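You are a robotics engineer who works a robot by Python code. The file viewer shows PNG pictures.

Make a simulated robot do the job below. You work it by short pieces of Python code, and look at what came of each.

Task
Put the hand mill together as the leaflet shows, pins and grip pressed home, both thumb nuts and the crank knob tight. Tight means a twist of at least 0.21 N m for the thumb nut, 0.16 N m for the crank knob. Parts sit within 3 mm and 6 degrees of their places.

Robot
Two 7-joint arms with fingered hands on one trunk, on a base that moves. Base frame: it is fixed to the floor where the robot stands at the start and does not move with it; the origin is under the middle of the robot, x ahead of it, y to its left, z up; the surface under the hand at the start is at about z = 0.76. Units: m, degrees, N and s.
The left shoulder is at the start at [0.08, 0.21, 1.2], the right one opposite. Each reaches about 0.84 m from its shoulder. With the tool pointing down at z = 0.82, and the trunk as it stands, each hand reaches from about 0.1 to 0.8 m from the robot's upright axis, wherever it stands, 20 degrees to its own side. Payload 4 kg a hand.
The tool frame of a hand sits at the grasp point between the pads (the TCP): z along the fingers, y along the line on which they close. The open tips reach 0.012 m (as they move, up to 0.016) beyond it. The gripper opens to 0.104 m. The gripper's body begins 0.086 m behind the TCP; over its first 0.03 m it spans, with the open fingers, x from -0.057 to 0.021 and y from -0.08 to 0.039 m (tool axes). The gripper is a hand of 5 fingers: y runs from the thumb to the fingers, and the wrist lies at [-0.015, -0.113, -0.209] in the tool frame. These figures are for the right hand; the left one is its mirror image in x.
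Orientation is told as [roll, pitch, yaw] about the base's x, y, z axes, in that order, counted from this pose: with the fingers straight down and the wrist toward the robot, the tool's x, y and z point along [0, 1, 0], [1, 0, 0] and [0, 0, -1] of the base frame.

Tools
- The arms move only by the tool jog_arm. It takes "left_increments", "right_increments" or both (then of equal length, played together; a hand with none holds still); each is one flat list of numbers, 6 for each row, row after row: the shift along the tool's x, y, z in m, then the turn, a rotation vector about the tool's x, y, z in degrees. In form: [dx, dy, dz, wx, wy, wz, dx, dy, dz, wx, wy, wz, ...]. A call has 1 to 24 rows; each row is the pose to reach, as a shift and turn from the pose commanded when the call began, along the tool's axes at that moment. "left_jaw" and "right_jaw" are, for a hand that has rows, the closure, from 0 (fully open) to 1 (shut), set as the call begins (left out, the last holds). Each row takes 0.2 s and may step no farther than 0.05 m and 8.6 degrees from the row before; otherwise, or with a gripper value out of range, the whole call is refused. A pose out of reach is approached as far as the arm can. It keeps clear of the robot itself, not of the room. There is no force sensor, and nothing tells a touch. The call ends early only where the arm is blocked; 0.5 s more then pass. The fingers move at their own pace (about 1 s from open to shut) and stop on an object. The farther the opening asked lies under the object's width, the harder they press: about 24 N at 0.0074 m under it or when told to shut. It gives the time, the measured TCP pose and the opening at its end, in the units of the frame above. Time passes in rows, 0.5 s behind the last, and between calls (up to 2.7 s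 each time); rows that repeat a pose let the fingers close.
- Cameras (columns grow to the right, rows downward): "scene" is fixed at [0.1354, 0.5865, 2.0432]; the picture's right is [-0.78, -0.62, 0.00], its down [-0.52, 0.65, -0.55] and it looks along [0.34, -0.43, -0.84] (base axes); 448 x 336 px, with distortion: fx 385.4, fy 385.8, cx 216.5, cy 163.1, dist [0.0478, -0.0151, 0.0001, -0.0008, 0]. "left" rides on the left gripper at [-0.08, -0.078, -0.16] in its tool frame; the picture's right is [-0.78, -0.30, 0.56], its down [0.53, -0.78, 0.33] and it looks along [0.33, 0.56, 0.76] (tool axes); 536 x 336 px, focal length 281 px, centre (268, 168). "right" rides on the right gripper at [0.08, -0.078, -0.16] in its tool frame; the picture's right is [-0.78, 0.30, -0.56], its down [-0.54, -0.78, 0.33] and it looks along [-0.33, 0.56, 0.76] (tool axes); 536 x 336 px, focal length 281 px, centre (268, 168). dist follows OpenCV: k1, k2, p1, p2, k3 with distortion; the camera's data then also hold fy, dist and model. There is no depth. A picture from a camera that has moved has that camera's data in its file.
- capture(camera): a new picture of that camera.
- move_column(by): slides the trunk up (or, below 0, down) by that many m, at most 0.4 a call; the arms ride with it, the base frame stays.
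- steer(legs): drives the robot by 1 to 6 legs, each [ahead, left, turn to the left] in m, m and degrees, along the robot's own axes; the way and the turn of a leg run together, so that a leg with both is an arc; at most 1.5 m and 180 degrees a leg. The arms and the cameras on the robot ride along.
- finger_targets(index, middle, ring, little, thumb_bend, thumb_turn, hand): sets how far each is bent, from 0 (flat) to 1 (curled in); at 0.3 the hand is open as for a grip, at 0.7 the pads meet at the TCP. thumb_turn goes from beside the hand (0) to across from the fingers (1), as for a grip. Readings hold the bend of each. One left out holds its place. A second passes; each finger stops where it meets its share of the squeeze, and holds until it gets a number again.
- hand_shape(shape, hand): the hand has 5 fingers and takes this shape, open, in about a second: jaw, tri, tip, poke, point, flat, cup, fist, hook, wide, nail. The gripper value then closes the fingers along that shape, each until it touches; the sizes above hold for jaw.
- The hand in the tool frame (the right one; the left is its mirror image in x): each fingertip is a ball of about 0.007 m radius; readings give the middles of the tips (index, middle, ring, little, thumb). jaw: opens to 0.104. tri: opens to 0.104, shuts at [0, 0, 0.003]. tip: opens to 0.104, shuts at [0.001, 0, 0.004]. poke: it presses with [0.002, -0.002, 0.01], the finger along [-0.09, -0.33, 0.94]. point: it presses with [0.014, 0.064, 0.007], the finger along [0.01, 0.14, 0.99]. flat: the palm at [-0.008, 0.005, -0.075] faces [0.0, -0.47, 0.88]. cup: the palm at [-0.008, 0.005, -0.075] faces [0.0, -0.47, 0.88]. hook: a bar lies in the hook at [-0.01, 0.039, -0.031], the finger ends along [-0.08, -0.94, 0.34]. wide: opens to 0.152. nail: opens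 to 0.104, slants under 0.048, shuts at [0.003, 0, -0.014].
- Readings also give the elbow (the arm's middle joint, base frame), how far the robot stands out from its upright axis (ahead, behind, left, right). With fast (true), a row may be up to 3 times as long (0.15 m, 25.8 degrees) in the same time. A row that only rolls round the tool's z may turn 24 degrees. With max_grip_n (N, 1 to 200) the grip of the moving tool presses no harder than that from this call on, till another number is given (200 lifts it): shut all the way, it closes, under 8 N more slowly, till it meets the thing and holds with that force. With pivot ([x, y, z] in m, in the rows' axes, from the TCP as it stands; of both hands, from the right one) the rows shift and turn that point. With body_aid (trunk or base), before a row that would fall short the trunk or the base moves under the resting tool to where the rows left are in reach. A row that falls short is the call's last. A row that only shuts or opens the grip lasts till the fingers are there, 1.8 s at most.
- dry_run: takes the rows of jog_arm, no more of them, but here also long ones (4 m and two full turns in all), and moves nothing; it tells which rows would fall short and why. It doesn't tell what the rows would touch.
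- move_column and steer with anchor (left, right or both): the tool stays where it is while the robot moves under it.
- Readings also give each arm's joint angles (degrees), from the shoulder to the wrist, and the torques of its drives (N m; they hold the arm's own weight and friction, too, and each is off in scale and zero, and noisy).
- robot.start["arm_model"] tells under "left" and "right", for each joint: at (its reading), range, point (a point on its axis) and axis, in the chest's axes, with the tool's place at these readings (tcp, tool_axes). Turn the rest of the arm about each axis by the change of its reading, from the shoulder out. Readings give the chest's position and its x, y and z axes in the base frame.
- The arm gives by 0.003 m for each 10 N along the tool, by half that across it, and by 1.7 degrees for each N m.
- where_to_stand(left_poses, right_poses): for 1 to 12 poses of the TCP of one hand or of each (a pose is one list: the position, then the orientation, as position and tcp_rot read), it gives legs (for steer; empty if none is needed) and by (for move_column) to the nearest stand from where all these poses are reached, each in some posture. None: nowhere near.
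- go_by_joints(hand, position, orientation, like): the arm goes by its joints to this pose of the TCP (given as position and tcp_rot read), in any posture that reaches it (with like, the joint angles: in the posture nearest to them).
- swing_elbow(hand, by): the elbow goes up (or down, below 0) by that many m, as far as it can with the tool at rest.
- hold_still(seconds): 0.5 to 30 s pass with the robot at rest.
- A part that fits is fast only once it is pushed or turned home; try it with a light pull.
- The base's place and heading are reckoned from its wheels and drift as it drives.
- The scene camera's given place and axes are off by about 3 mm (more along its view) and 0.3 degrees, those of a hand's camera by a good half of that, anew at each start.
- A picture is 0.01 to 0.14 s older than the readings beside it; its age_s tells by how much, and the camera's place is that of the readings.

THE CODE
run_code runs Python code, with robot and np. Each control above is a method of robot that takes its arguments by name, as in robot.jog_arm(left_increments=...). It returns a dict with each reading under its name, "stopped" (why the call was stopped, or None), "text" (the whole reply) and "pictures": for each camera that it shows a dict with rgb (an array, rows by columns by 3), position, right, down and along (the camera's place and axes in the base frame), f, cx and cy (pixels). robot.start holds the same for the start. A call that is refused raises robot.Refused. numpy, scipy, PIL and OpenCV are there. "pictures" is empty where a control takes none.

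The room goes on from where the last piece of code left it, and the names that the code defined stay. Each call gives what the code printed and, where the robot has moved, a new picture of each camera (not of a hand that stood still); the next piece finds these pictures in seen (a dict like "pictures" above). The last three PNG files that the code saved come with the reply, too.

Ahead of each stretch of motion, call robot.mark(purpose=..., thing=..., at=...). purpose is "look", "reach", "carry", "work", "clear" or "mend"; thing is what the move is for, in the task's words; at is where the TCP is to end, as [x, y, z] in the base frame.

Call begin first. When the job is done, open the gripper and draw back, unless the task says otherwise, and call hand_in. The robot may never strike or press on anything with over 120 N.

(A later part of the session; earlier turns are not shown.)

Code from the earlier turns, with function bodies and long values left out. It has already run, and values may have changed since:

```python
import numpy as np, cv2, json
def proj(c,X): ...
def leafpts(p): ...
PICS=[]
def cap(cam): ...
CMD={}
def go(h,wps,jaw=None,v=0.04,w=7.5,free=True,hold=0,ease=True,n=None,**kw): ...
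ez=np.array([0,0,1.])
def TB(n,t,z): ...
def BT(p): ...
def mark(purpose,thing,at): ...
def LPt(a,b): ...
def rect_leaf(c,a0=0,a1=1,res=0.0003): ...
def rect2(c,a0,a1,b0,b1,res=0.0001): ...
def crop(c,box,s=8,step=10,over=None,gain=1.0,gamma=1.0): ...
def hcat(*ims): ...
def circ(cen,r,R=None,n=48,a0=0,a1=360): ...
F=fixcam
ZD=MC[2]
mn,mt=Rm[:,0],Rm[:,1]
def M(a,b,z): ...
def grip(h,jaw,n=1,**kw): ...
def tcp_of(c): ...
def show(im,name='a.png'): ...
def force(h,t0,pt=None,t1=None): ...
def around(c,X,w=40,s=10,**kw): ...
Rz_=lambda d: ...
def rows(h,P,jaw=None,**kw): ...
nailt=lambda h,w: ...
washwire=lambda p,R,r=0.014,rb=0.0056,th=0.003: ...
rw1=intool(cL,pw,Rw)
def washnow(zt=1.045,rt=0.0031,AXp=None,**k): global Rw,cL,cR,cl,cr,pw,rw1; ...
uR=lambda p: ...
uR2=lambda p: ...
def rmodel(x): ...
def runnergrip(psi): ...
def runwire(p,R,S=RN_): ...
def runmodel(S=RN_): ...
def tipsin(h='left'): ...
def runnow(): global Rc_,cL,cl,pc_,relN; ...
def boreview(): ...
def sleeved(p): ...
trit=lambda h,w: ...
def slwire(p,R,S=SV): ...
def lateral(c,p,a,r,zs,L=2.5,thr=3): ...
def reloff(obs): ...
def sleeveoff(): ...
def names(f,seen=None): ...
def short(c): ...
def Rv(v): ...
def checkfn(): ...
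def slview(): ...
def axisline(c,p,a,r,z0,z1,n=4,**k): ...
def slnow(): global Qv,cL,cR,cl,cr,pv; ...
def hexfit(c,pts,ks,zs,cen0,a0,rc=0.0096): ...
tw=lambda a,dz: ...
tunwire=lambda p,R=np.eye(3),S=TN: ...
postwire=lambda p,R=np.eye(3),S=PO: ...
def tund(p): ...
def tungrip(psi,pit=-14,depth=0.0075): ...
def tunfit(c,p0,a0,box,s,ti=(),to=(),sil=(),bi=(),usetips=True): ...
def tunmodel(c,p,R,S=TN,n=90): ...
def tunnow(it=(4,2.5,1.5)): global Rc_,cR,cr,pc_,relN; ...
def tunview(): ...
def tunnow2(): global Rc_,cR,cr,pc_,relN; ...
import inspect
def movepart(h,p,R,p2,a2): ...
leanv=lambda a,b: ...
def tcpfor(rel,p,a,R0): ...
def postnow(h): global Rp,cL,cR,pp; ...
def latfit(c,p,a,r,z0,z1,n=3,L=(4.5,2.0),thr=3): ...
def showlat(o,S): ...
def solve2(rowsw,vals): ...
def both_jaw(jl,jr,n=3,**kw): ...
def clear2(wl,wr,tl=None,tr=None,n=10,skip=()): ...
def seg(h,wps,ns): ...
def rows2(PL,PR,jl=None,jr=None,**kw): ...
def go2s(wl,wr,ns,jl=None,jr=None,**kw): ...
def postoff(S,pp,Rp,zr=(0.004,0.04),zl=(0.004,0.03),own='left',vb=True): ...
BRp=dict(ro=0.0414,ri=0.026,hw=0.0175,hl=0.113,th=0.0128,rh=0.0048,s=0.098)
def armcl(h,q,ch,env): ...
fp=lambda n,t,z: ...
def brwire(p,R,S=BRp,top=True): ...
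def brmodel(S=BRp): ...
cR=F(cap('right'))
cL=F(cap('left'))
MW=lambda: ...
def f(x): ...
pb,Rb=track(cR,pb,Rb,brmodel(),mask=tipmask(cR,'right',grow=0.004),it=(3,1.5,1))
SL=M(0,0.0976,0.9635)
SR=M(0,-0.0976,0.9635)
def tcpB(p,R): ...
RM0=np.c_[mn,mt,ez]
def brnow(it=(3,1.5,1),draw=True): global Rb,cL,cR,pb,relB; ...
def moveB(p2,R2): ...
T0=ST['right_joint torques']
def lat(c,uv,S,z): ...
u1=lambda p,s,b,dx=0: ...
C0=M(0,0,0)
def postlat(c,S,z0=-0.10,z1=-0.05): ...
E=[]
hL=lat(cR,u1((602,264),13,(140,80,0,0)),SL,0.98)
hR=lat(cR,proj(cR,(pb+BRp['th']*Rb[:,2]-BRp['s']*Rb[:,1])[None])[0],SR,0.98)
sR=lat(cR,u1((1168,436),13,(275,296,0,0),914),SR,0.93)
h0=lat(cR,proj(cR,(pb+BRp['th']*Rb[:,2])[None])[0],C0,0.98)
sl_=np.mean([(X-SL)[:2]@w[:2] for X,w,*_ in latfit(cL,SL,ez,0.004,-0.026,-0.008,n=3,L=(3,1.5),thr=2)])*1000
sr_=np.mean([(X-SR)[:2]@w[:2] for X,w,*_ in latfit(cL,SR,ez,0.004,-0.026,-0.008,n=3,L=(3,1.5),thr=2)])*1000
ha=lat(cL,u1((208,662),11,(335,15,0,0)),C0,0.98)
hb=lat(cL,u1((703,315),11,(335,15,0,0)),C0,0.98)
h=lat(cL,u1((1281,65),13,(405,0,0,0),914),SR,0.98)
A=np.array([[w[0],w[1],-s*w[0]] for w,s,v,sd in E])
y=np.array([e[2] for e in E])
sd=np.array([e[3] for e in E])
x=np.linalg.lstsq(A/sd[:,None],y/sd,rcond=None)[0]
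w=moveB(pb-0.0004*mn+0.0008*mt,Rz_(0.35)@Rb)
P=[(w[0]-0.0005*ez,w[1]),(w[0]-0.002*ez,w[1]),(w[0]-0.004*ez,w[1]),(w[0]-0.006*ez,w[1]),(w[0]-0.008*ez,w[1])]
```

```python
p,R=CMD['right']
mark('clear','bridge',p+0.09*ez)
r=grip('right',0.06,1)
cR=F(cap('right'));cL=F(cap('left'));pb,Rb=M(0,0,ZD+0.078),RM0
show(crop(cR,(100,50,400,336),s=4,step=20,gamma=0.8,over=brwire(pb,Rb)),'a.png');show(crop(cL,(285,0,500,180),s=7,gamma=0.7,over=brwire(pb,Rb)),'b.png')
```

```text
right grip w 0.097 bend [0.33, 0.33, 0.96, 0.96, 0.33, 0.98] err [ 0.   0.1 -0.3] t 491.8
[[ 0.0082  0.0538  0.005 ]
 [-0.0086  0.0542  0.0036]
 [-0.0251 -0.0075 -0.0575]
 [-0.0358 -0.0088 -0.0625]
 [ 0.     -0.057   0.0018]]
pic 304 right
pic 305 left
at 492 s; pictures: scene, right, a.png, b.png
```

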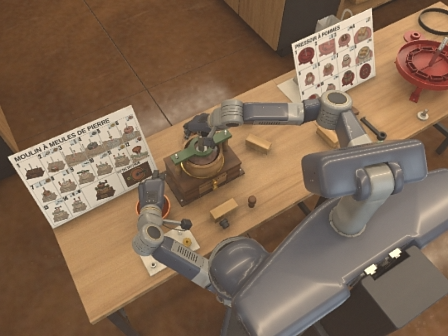

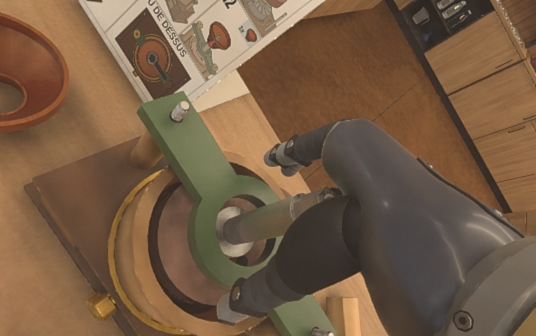

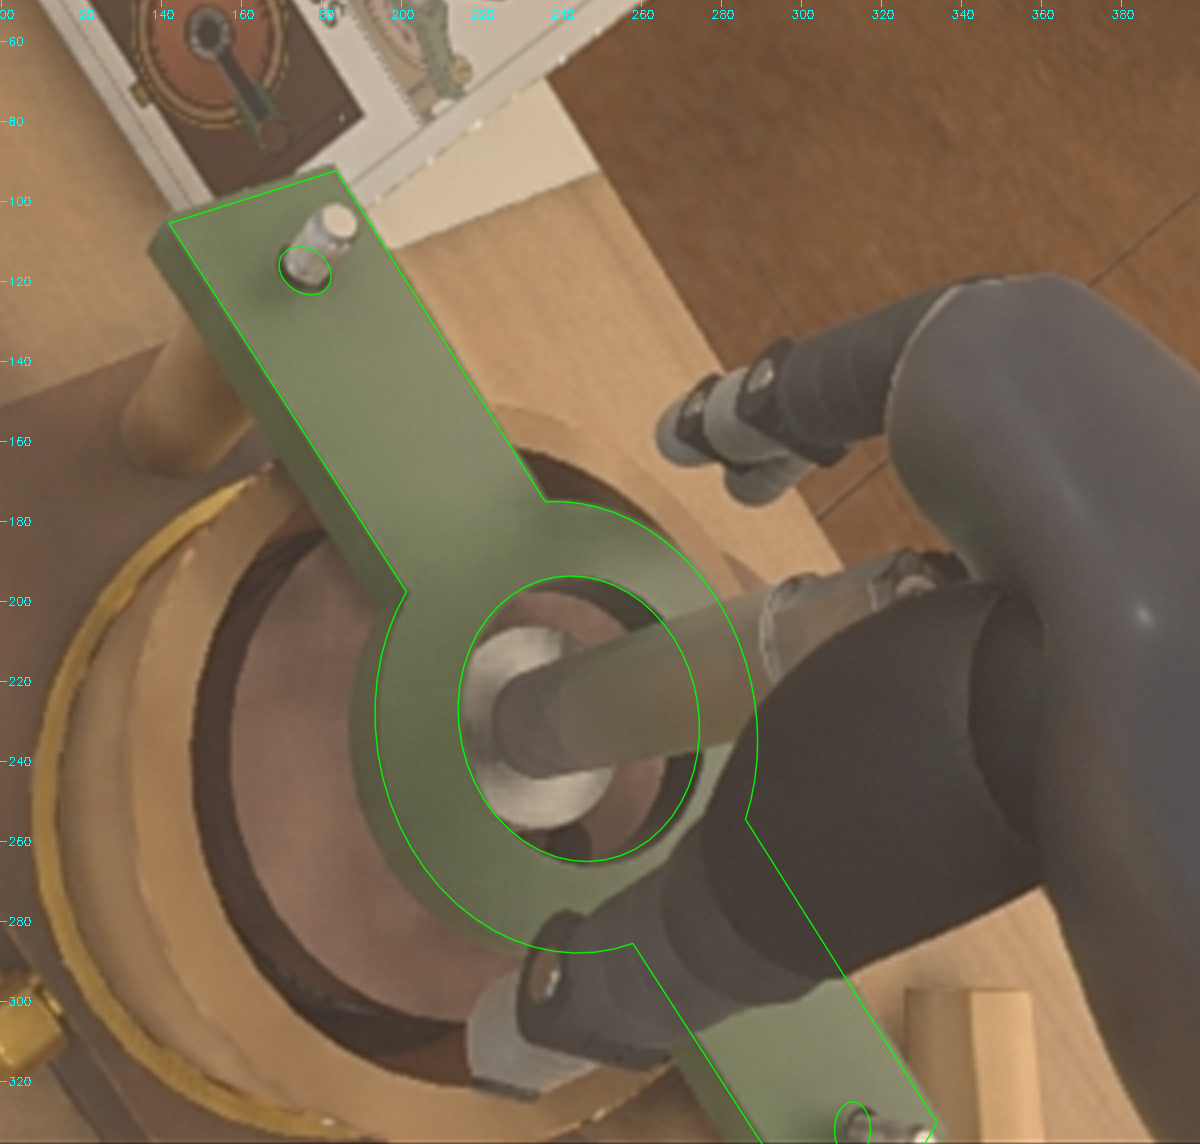

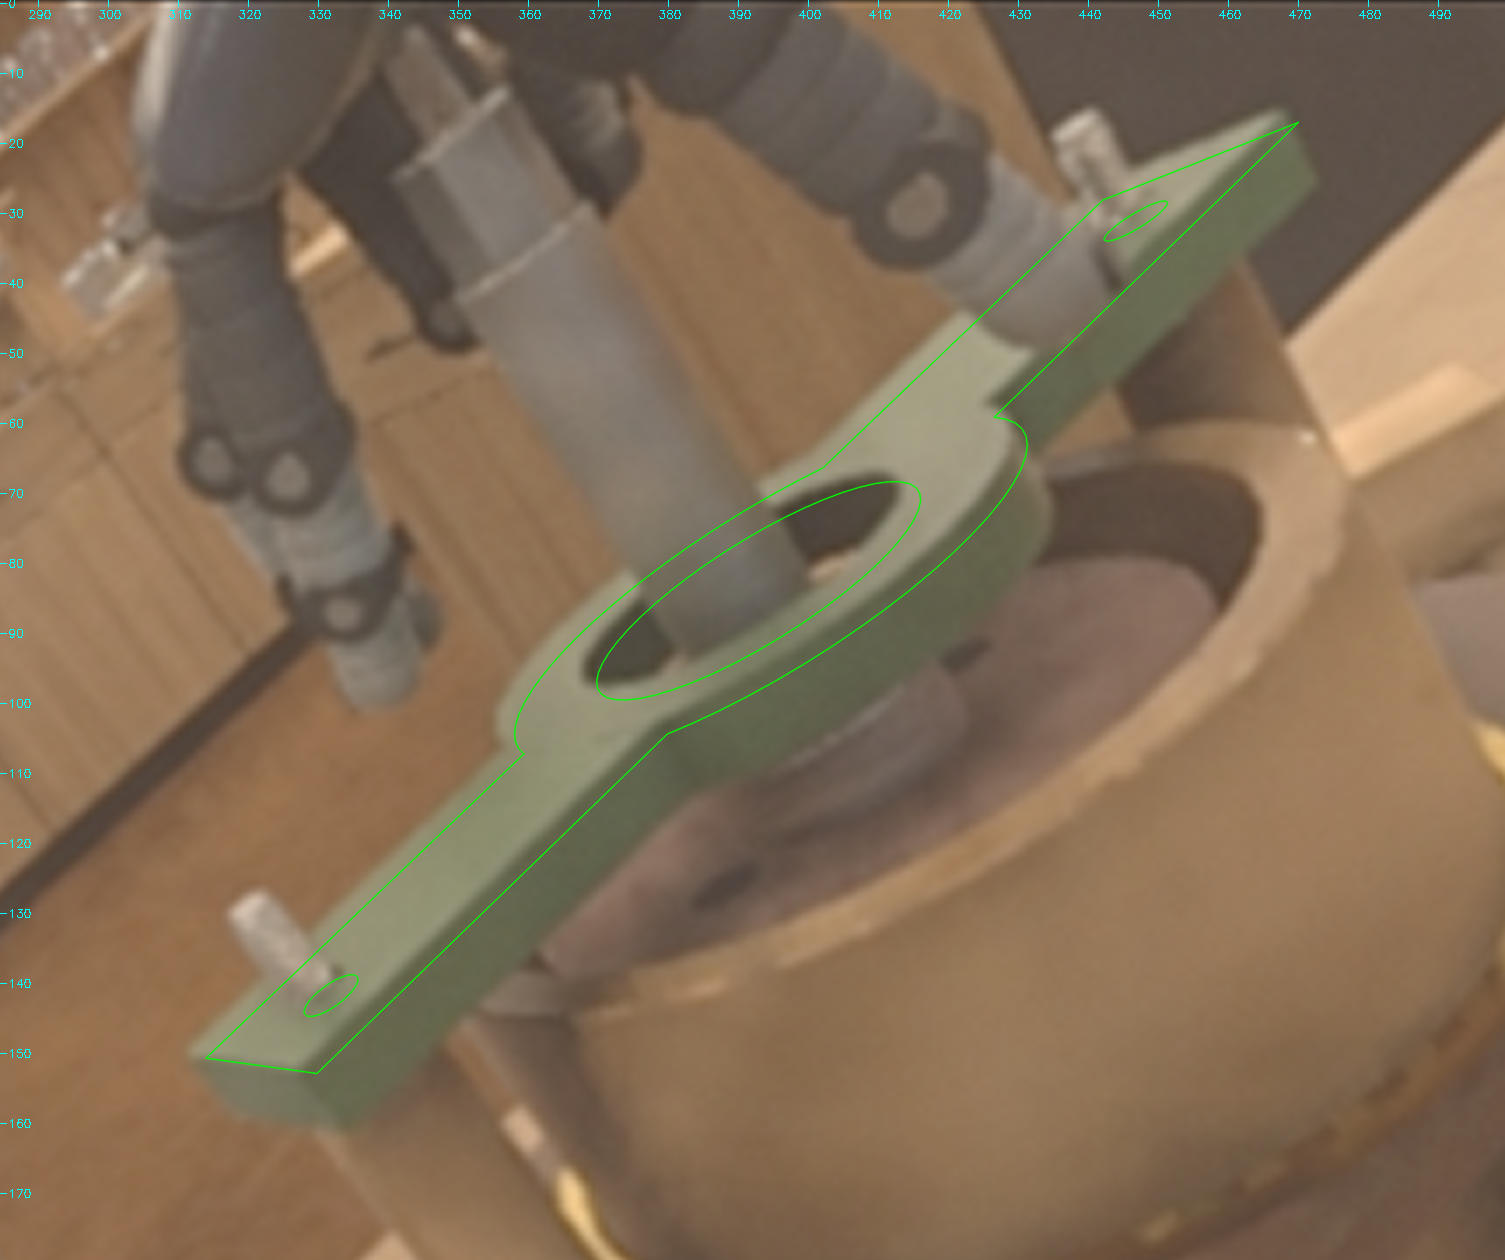

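```python
Xw=TB(0.4525,0.52,0.776);L_=[]
for i,c in enumerate(PICS):
    if c['rgb'].shape[1]<500: continue
    d=Xw-np.array(c['position'])
    if d@np.array(c['along'])>0:
        uv=proj(F(c),np.array([TB(0.452,0.5534,0.776),TB(0.453,0.4935,0.776),TB(0.406,0.476,0.78),TB(0.4067,0.4286,0.78)]))
        ok=((uv[:,0]>10)&(uv[:,0]<526)&(uv[:,1]>10)&(uv[:,1]<326))
        if ok.any() and np.linalg.norm(d)<0.33: print(i,c.get('cam'),ok.astype(int),uv[1].round(),np.linalg.norm(d).round(2),BT(np.array(c['position'])).round(2))
```

```text
11 left [0 1 0 1] [341. 322.] 0.29 [0.32 0.44 1.02]
15 left [0 1 0 1] [341. 322.] 0.29 [0.32 0.44 1.02]
16 left [0 1 0 1] [341. 322.] 0.29 [0.32 0.44 1.02]
18 left [0 1 0 1] [341. 321.] 0.29 [0.32 0.44 1.02]
21 left [0 1 0 1] [340. 323.] 0.29 [0.32 0.44 1.02]
23 left [0 1 0 1] [341. 322.] 0.29 [0.32 0.44 1.02]
24 left [0 1 0 1] [342. 322.] 0.29 [0.32 0.44 1.02]
25 left [0 1 0 1] [341. 322.] 0.29 [0.32 0.44 1.02]
27 left [0 1 0 1] [341. 323.] 0.29 [0.32 0.44 1.02]
29 left [0 1 0 1] [341. 322.] 0.29 [0.32 0.44 1.02]
31 left [0 1 0 1] [339. 320.] 0.29 [0.31 0.44 1.02]
33 left [0 1 0 1] [340. 322.] 0.29 [0.32 0.44 1.02]
36 left [1 1 1 1] [361. 137.] 0.25 [0.33 0.47 0.99]
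38 left [1 1 1 1] [348. 118.] 0.22 [0.33 0.47 0.95]
39 left [1 1 1 1] [365. 142.] 0.25 [0.33 0.47 0.99]
49 left [1 1 1 1] [285. 166.] 0.26 [0.3  0.46 0.98]
50 left [1 1 1 1] [267. 152.] 0.24 [0.3  0.46 0.95]
51 left [1 1 1 1] [291. 167.] 0.27 [0.3  0.46 0.99]
184 left [1 1 1 1] [234. 193.] 0.27 [0.42 0.36 0.99]
186 left [1 1 1 1] [219. 172.] 0.24 [0.42 0.36 0.96]
187 left [1 1 1 1] [228. 183.] 0.26 [0.42 0.36 0.97]
199 left [1 1 1 1] [143. 219.] 0.32 [0.49 0.24 0.93]
200 left [1 1 1 1] [127. 216.] 0.31 [0.49 0.24 0.91]
201 left [1 1 1 1] [150. 223.] 0.32 [0.49 0.24 0.94]
227 left [1 1 1 0] [378.  42.] 0.31 [0.28 0.64 1.01]
at 492 s; pictures: none, as the robot has not moved
```

```python
c38,c186,c50,c200=[F(PICS[i]) for i in (38,186,50,200)]
WA,WB,NA,NB=TB(0.452,0.5534,0.776),TB(0.453,0.4935,0.776),TB(0.406,0.476,0.7805),TB(0.4067,0.4286,0.7805)
r1=hcat(*[around(c,WB-0.004*ez,w=24,s=10,step=0) for c in (c38,c186,c50,c200)]);r2=hcat(*[around(c,NB-0.006*ez,w=30,s=8,step=0) for c in (c38,c186,c50,c200)]);r3=hcat(*[around(c,NA-0.006*ez,w=30,s=8,step=0) for c in (c38,c186,c50,c200)])
show(np.vstack([r1,r2,r3]),'a.png')
show(crop(c186,(100,90,360,290),s=6,step=20),'b.png')
```

```text
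box (325, 96, 373, 144) s 10
box (197, 150, 245, 198) s 10
box (246, 129, 294, 177) s 10
box (106, 192, 154, 240) s 10
box (452, 98, 512, 158) s 8
box (200, 243, 260, 303) s 8
box (332, 93, 392, 153) s 8
box (114, 266, 174, 326) s 8
box (366, 133, 426, 193) s 8
box (158, 199, 218, 259) s 8
box (285, 142, 345, 202) s 8
box (86, 243, 146, 303) s 8
at 492 s; pictures: a.png, b.png
```

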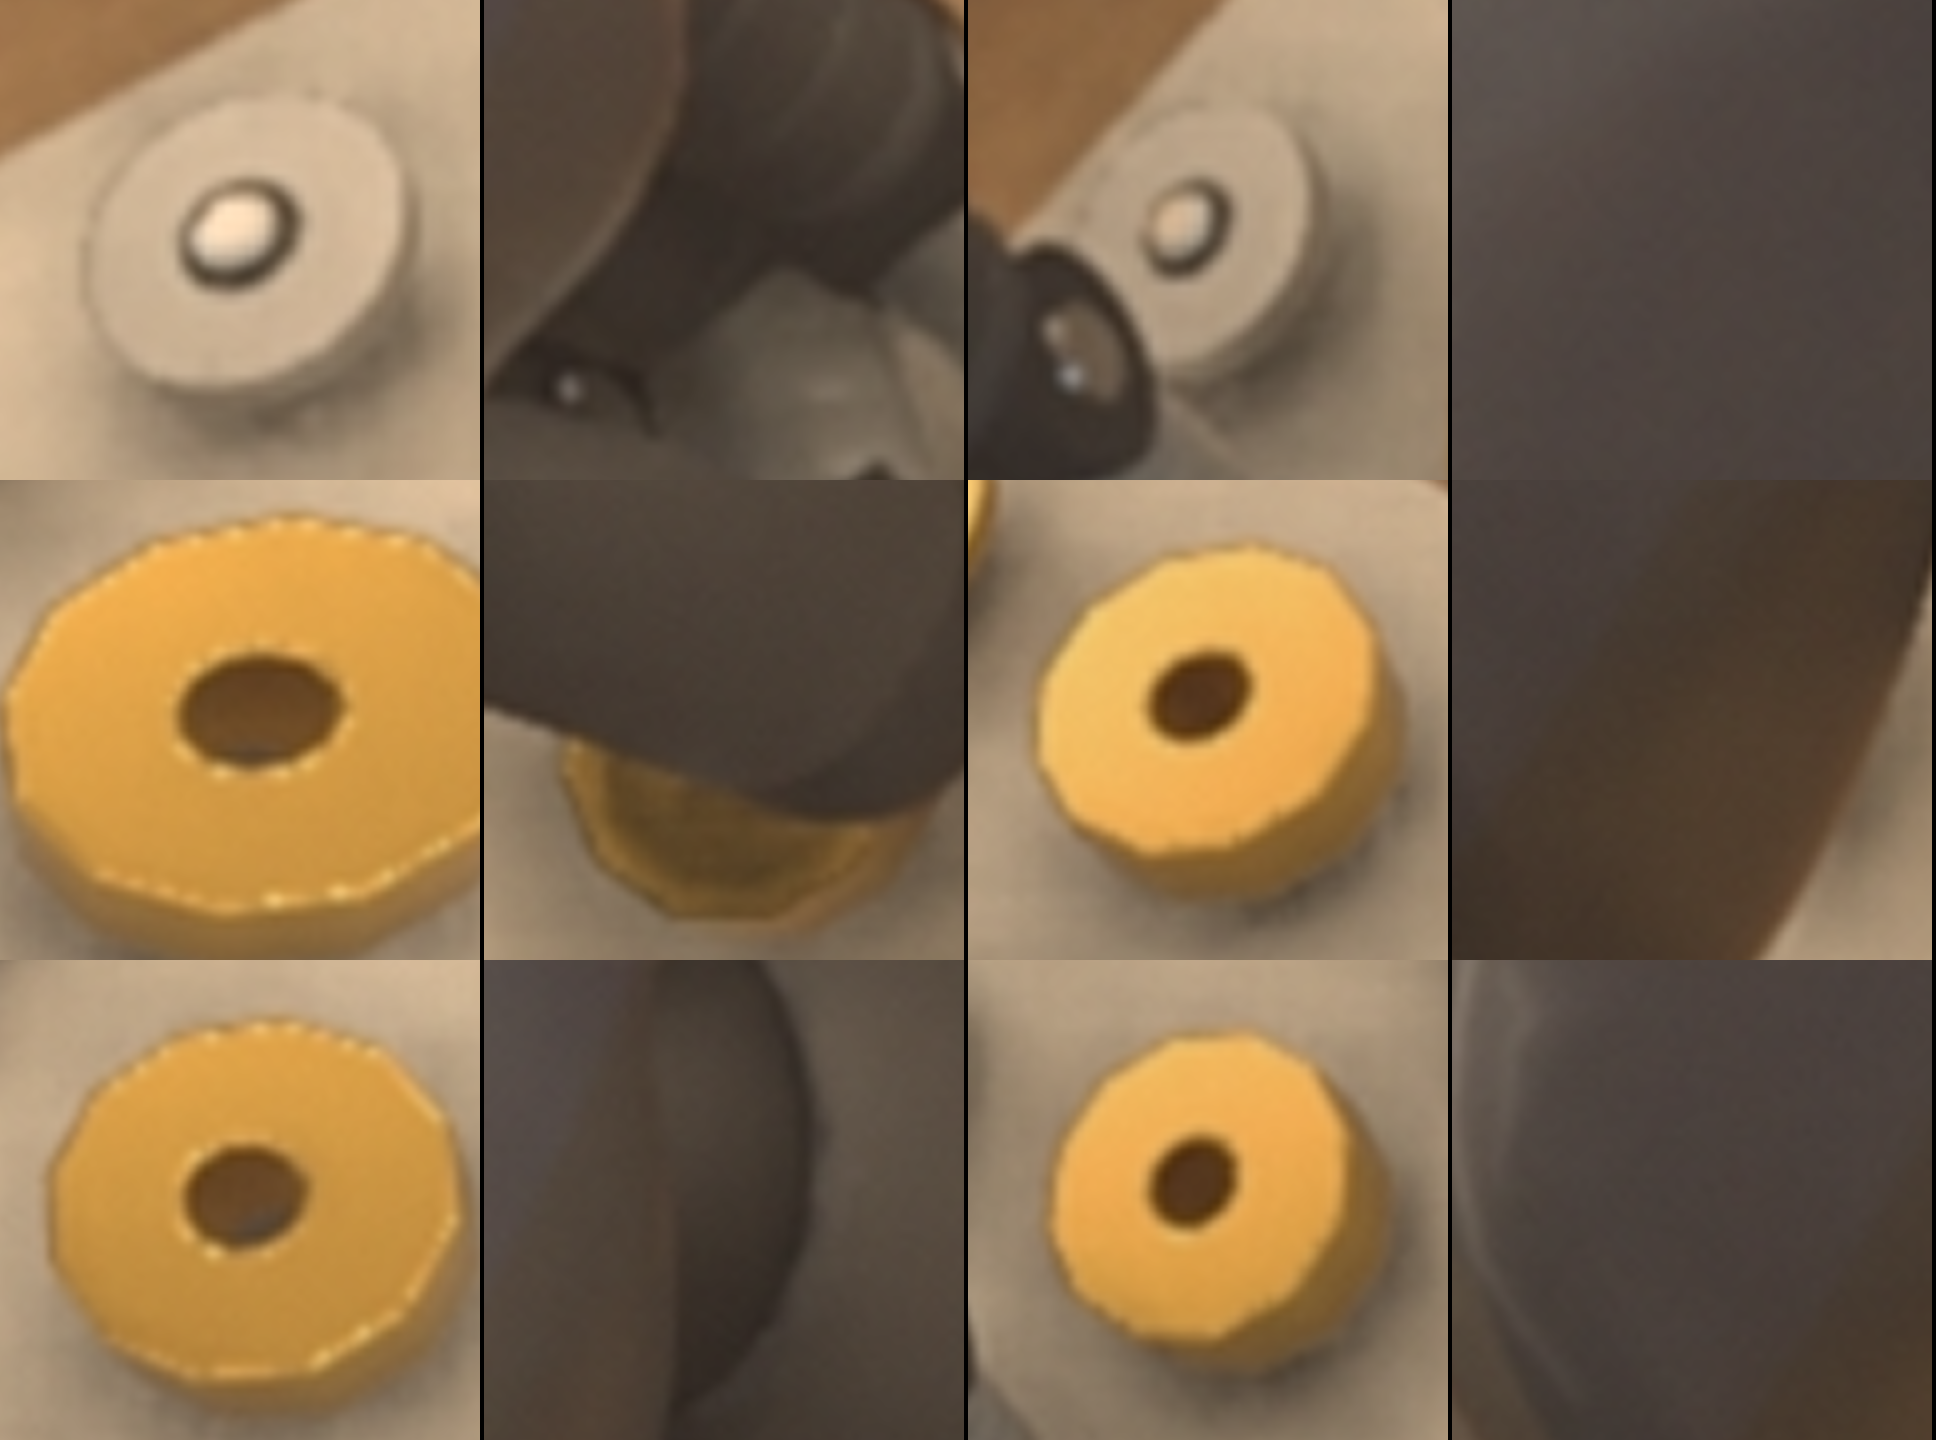

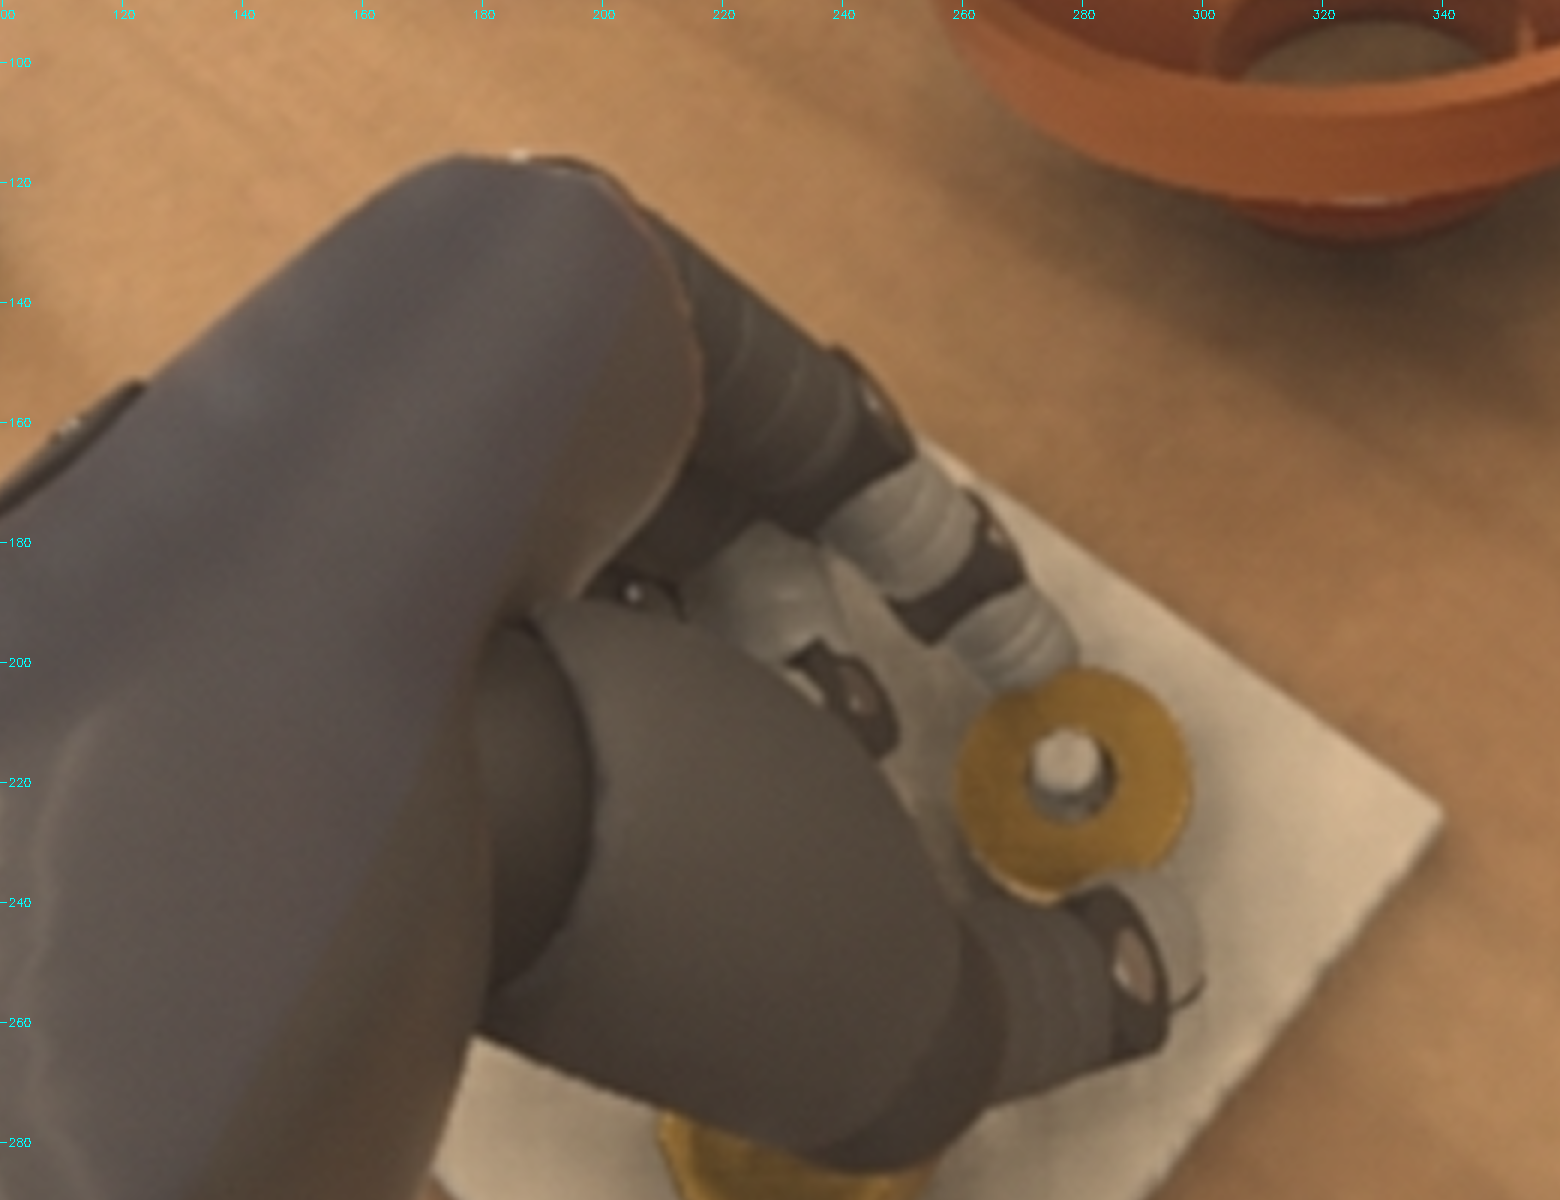

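```python
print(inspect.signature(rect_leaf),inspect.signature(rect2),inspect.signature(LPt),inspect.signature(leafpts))
show(hcat(crop(F(PICS[263]),(0,0,420,200),s=4.5,step=0)),'a.png')
show(hcat(crop(F(PICS[252]),(0,0,420,200),s=4.5,step=0)),'b.png')
show(crop(F(PICS[296]),(50,0,300,150),s=7,step=0),'c.png')
```

```text
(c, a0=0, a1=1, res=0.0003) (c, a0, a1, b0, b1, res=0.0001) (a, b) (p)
at 492 s; pictures: a.png, b.png, c.png
```

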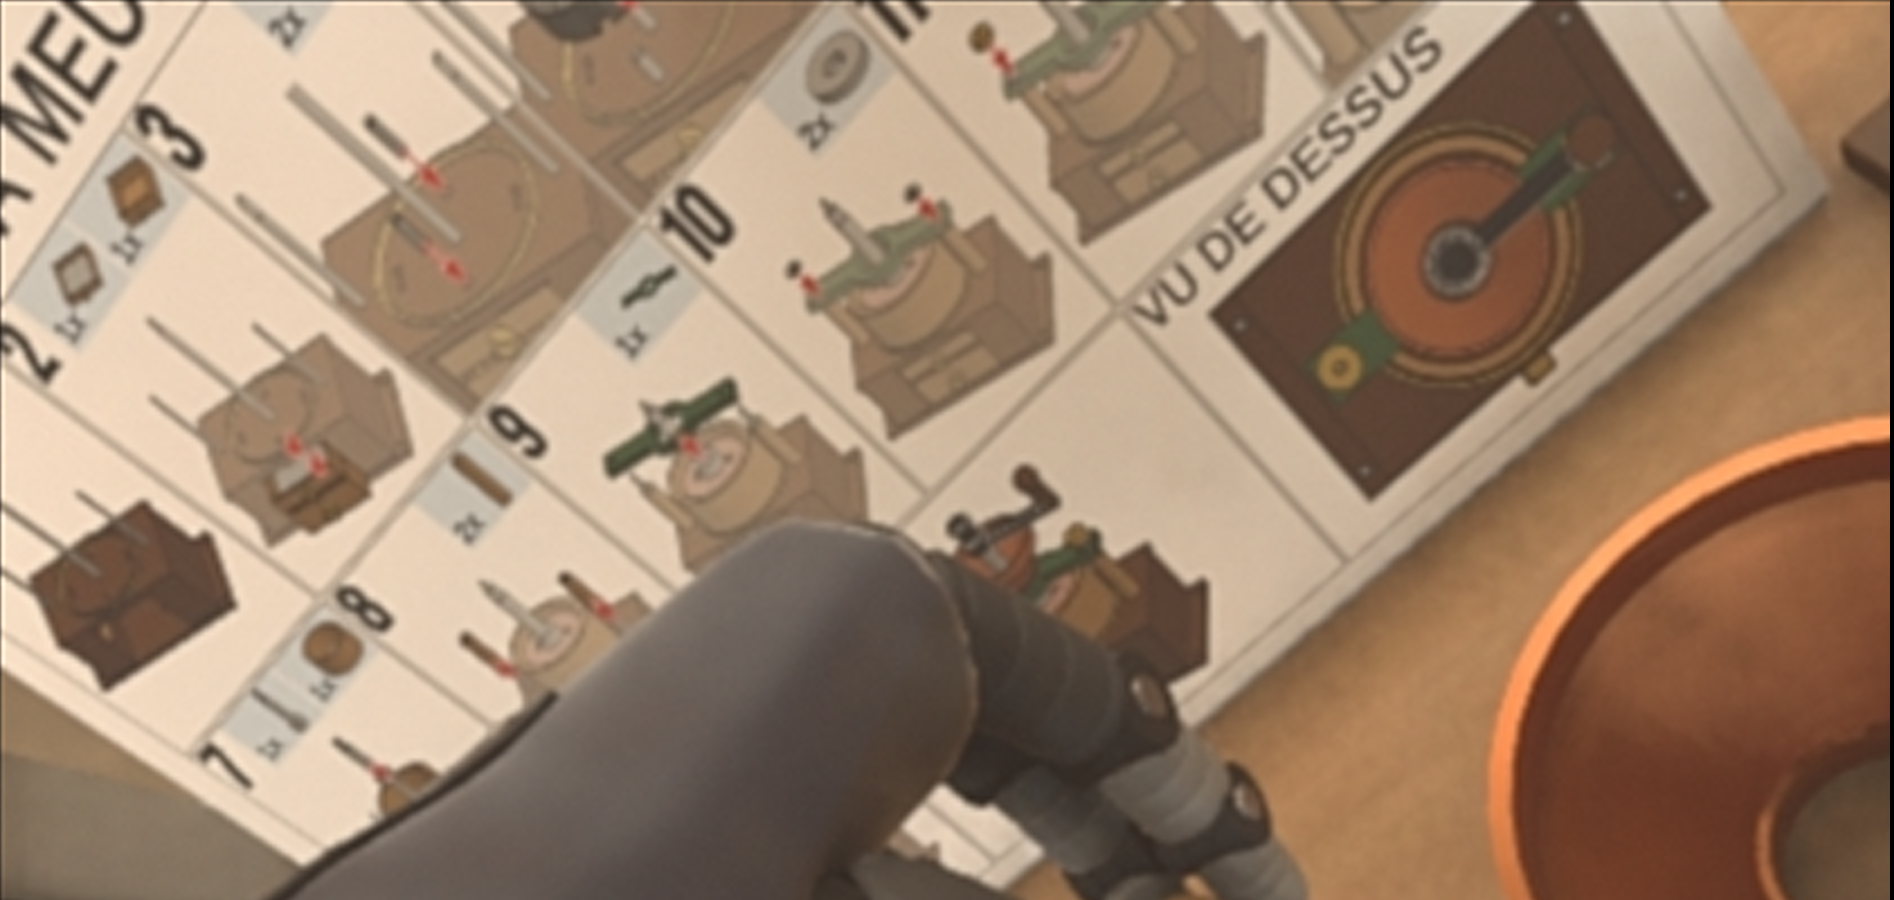

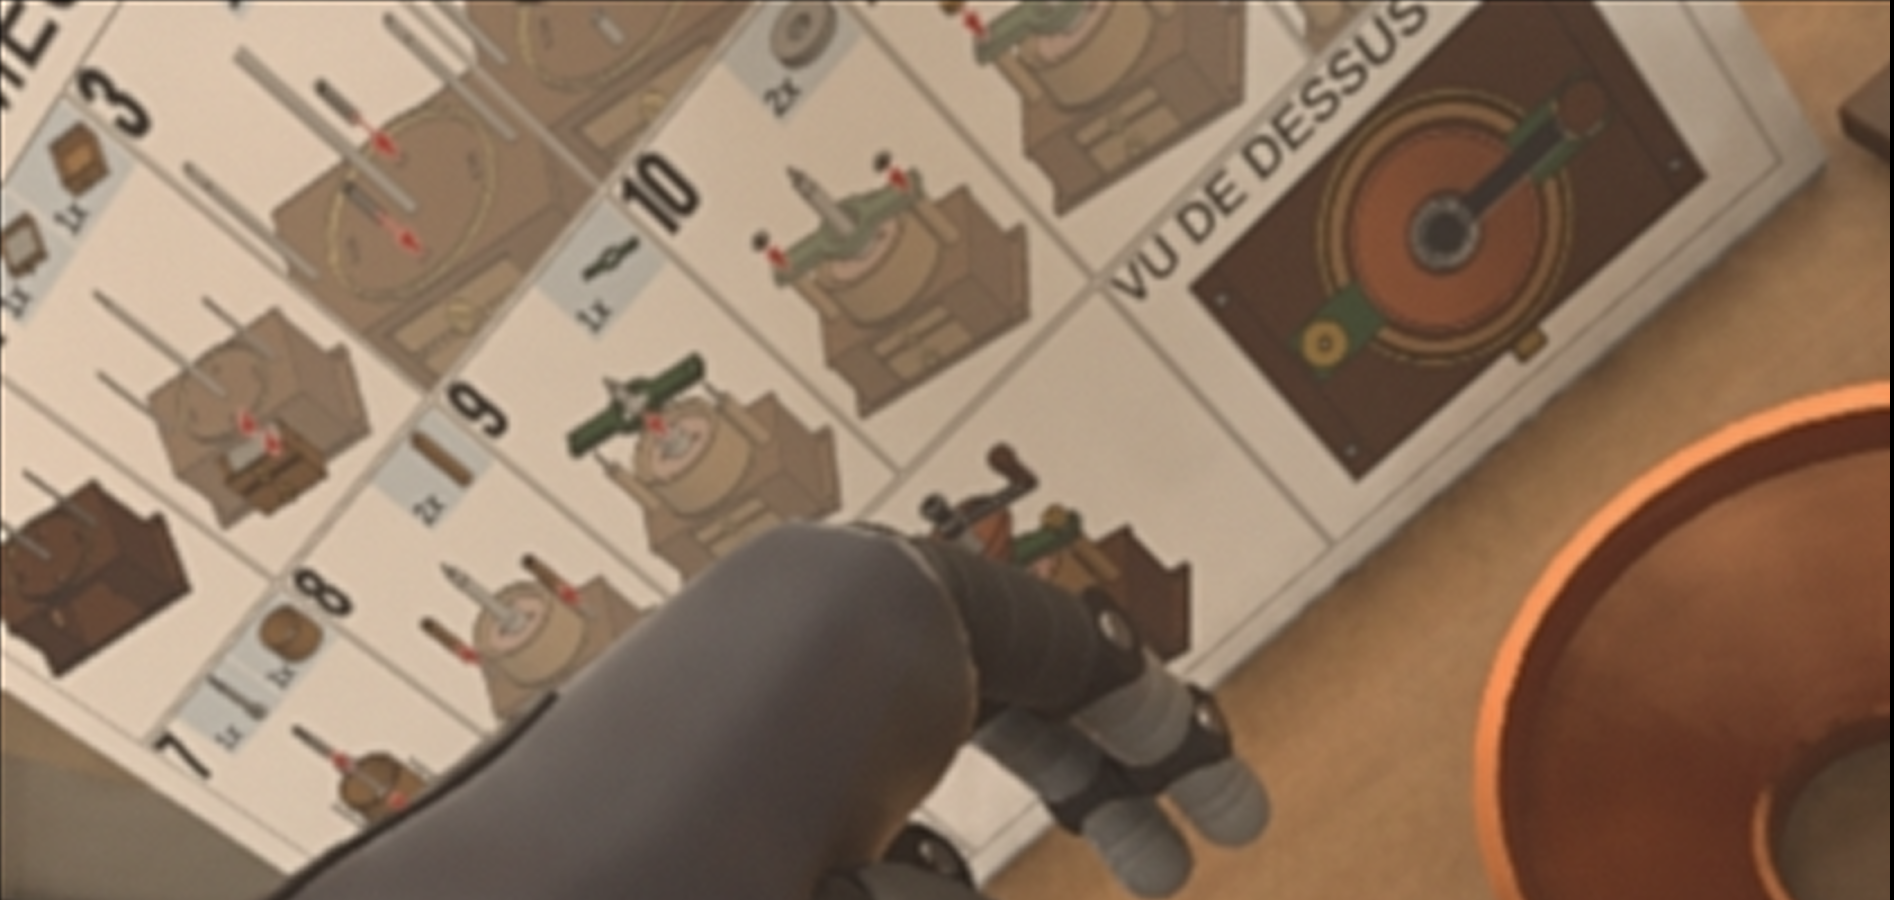

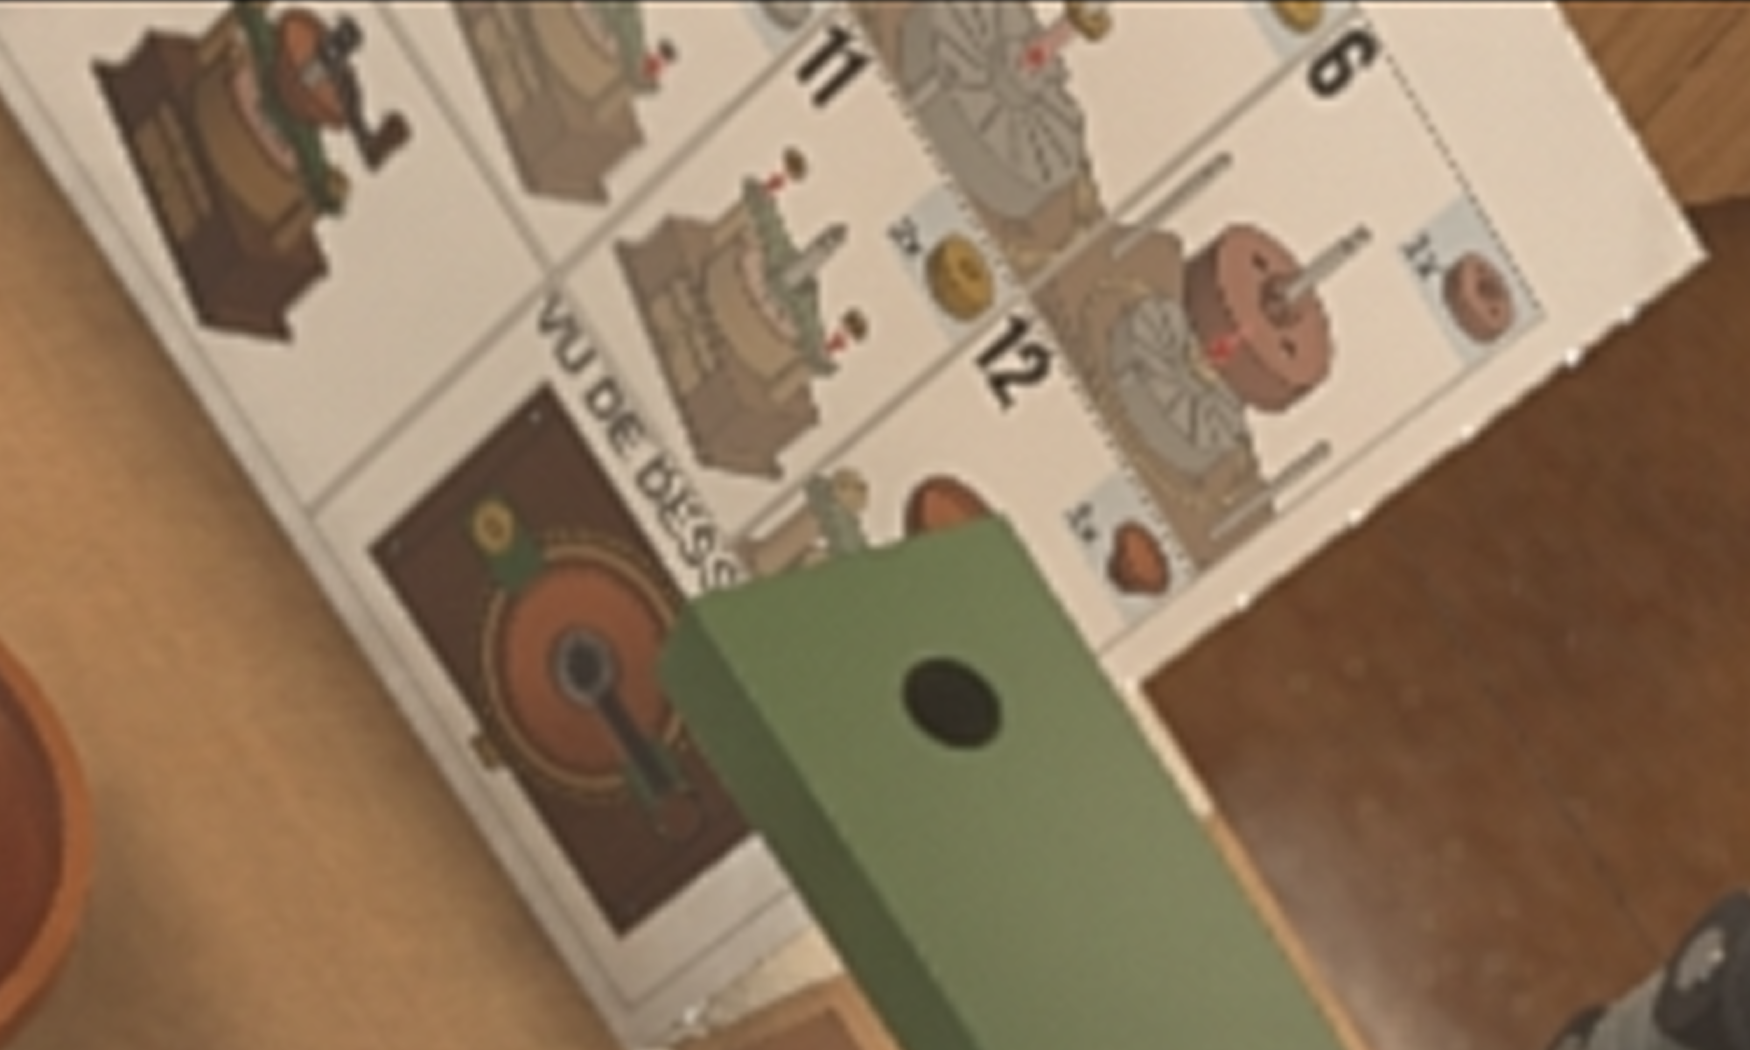

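```python
cs_=[F(PICS[i]) for i in (36,38,49,50,184,227,11)]
show(np.vstack([hcat(*[around(c,X-0.003*ez,w=22,s=6.2,step=0,gamma=1.3,over=[circ(X,0.012),circ(X,0.0047)]) for c in cs_]) for X in (WA,WB)]+[hcat(*[around(c,X-0.006*ez,w=31,s=4.4,step=0,over=[circ(X,0.0155),circ(X,0.004),(circ(X-0.0165*ez,0.0155),(255,0,0))])[:272,:272] for c in cs_]) for X in (NA,NB)]),'a.png')
```

```text
box (278, 145, 322, 189) s 6.2
box (259, 132, 303, 176) s 6.2
box (223, 190, 267, 234) s 6.2
box (202, 181, 246, 225) s 6.2
box (174, 139, 218, 183) s 6.2
box (321, 70, 365, 114) s 6.2
box (276, 354, 320, 398) s 6.2
box (340, 116, 384, 160) s 6.2
box (326, 97, 370, 141) s 6.2
box (264, 145, 308, 189) s 6.2
box (247, 131, 291, 175) s 6.2
box (212, 172, 256, 216) s 6.2
box (357, 21, 401, 65) s 6.2
box (320, 300, 364, 344) s 6.2
box (374, 147, 436, 209) s 4.4
box (365, 132, 427, 194) s 4.4
box (299, 155, 361, 217) s 4.4
box (284, 141, 346, 203) s 4.4
box (176, 214, 238, 276) s 4.4
box (404, 6, 466, 68) s 4.4
box (366, 323, 428, 385) s 4.4
box (447, 119, 509, 181) s 4.4
box (451, 97, 513, 159) s 4.4
box (341, 112, 403, 174) s 4.4
box (331, 92, 393, 154) s 4.4
box (214, 254, 276, 316) s 4.4
box (437, -39, 499, 22) s 4.4
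box (406, 274, 468, 336) s 4.4
at 492 s; pictures: a.png
```

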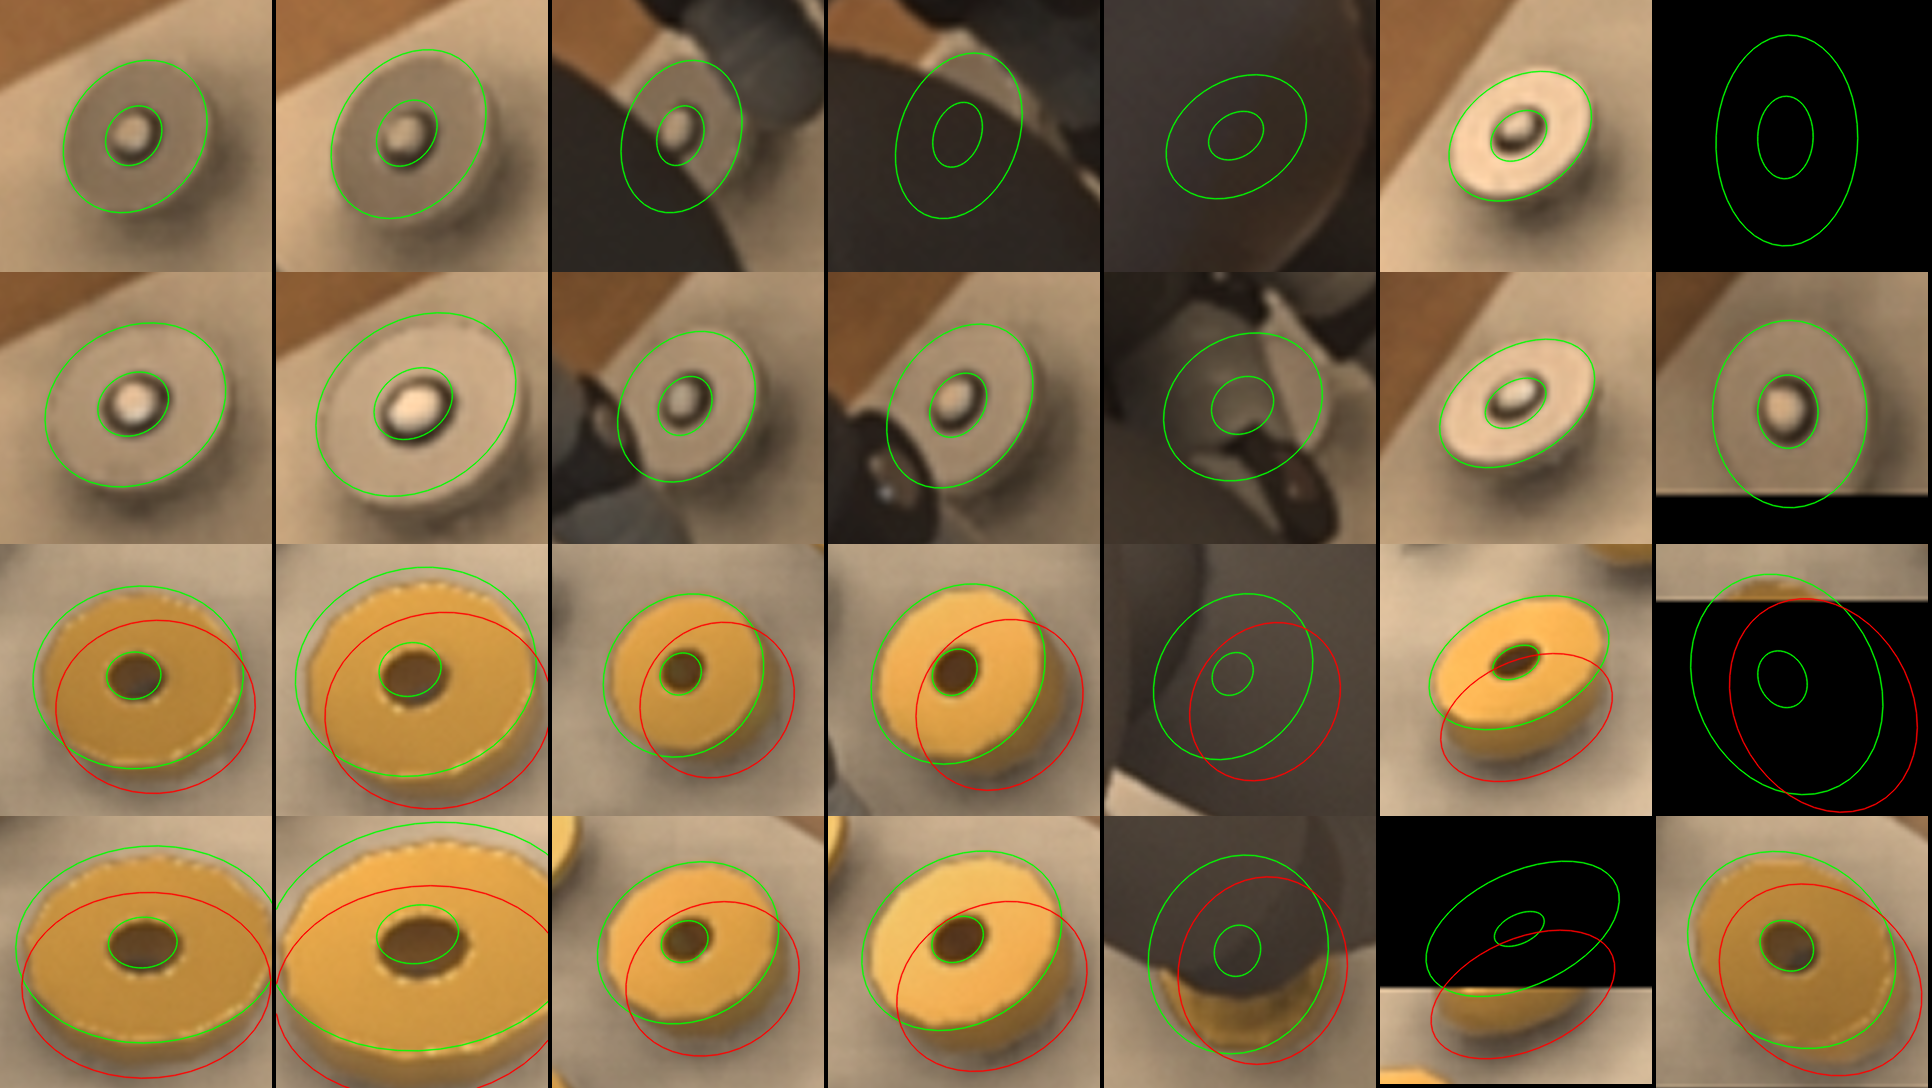

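```python
print(rw1)
ims=[]
for i in range(198,216):
    c=PICS[i]
    if c.get('cam')=='left': print(i,np.round(c['left_tips'],4)[[0,4]].tolist() if 'left_tips' in c else None,BT(tcp_of(F(c))[0]).round(4))
    elif c.get('cam')=='right': print(i,'right')
ids=[i for i in range(198,212) if PICS[i].get('cam')=='left'][:8]
show(np.vstack([hcat(*[crop(F(PICS[i]),(225,160,305,260),s=6,step=0,gamma=0.7) for i in ids[k:k+4]]) for k in (0,4)]),'a.png')
ids=[i for i in range(198,216) if PICS[i].get('cam')=='right'][:4]
show(hcat(*[around(F(PICS[i]),M(0,0,1.05),w=30,s=8,step=0,gamma=0.7) for i in ids]),'b.png')
```

```text
(array([ 0.0009, -0.0032, -0.0116]), array([[ 0.0904,  0.9784,  0.1858],
       [ 0.9959, -0.0875, -0.0239],
       [-0.0071,  0.1872, -0.9823]]))
198 right
199 [[-0.0008, 0.0261, -0.0133], [-0.0006, -0.0272, -0.0156]] [0.491  0.3555 0.7683]
200 [[-0.0025, 0.0172, -0.0135], [-0.0019, -0.0199, -0.015]] [0.4911 0.3534 0.7532]
201 [[-0.0026, 0.0174, -0.0132], [-0.0019, -0.0198, -0.0138]] [0.4927 0.3549 0.7774]
202 [[-0.0026, 0.0174, -0.0132], [-0.0019, -0.0198, -0.0138]] [0.6314 0.242  1.0412]
203 right
204 [[-0.0026, 0.0174, -0.0132], [-0.0019, -0.0198, -0.0138]] [0.6324 0.2413 1.0422]
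205 right
206 [[-0.0029, 0.0171, -0.0138], [-0.0019, -0.0198, -0.0138]] [0.6323 0.2403 1.0295]
207 right
208 [[-0.0029, 0.0171, -0.0138], [-0.0019, -0.0198, -0.0138]] [0.6321 0.2399 1.0191]
209 right
210 [[-0.0026, 0.0282, -0.0141], [-0.0007, -0.0295, -0.0149]] [0.6313 0.2396 1.0547]
211 right
212 [[-0.0093, 0.0464, 0.0036], [0.0001, -0.0472, 0.0023]] [0.5984 0.6748 0.8233]
213 [[-0.009, 0.0381, 0.0039], [-0.0007, -0.0385, 0.0027]] [0.5966 0.6789 0.7938]
214 [[-0.0094, 0.0387, 0.0048], [0.0009, -0.0372, 0.0028]] [0.5969 0.6787 0.8242]
215 [[-0.0073, 0.0393, 0.0042], [0.0009, -0.0372, 0.0028]] [0.6476 0.2338 1.0857]
box (178, 54, 238, 114) s 8
box (178, 54, 238, 114) s 8
box (178, 54, 238, 114) s 8
box (178, 54, 238, 114) s 8
at 492 s; pictures: a.png, b.png
```

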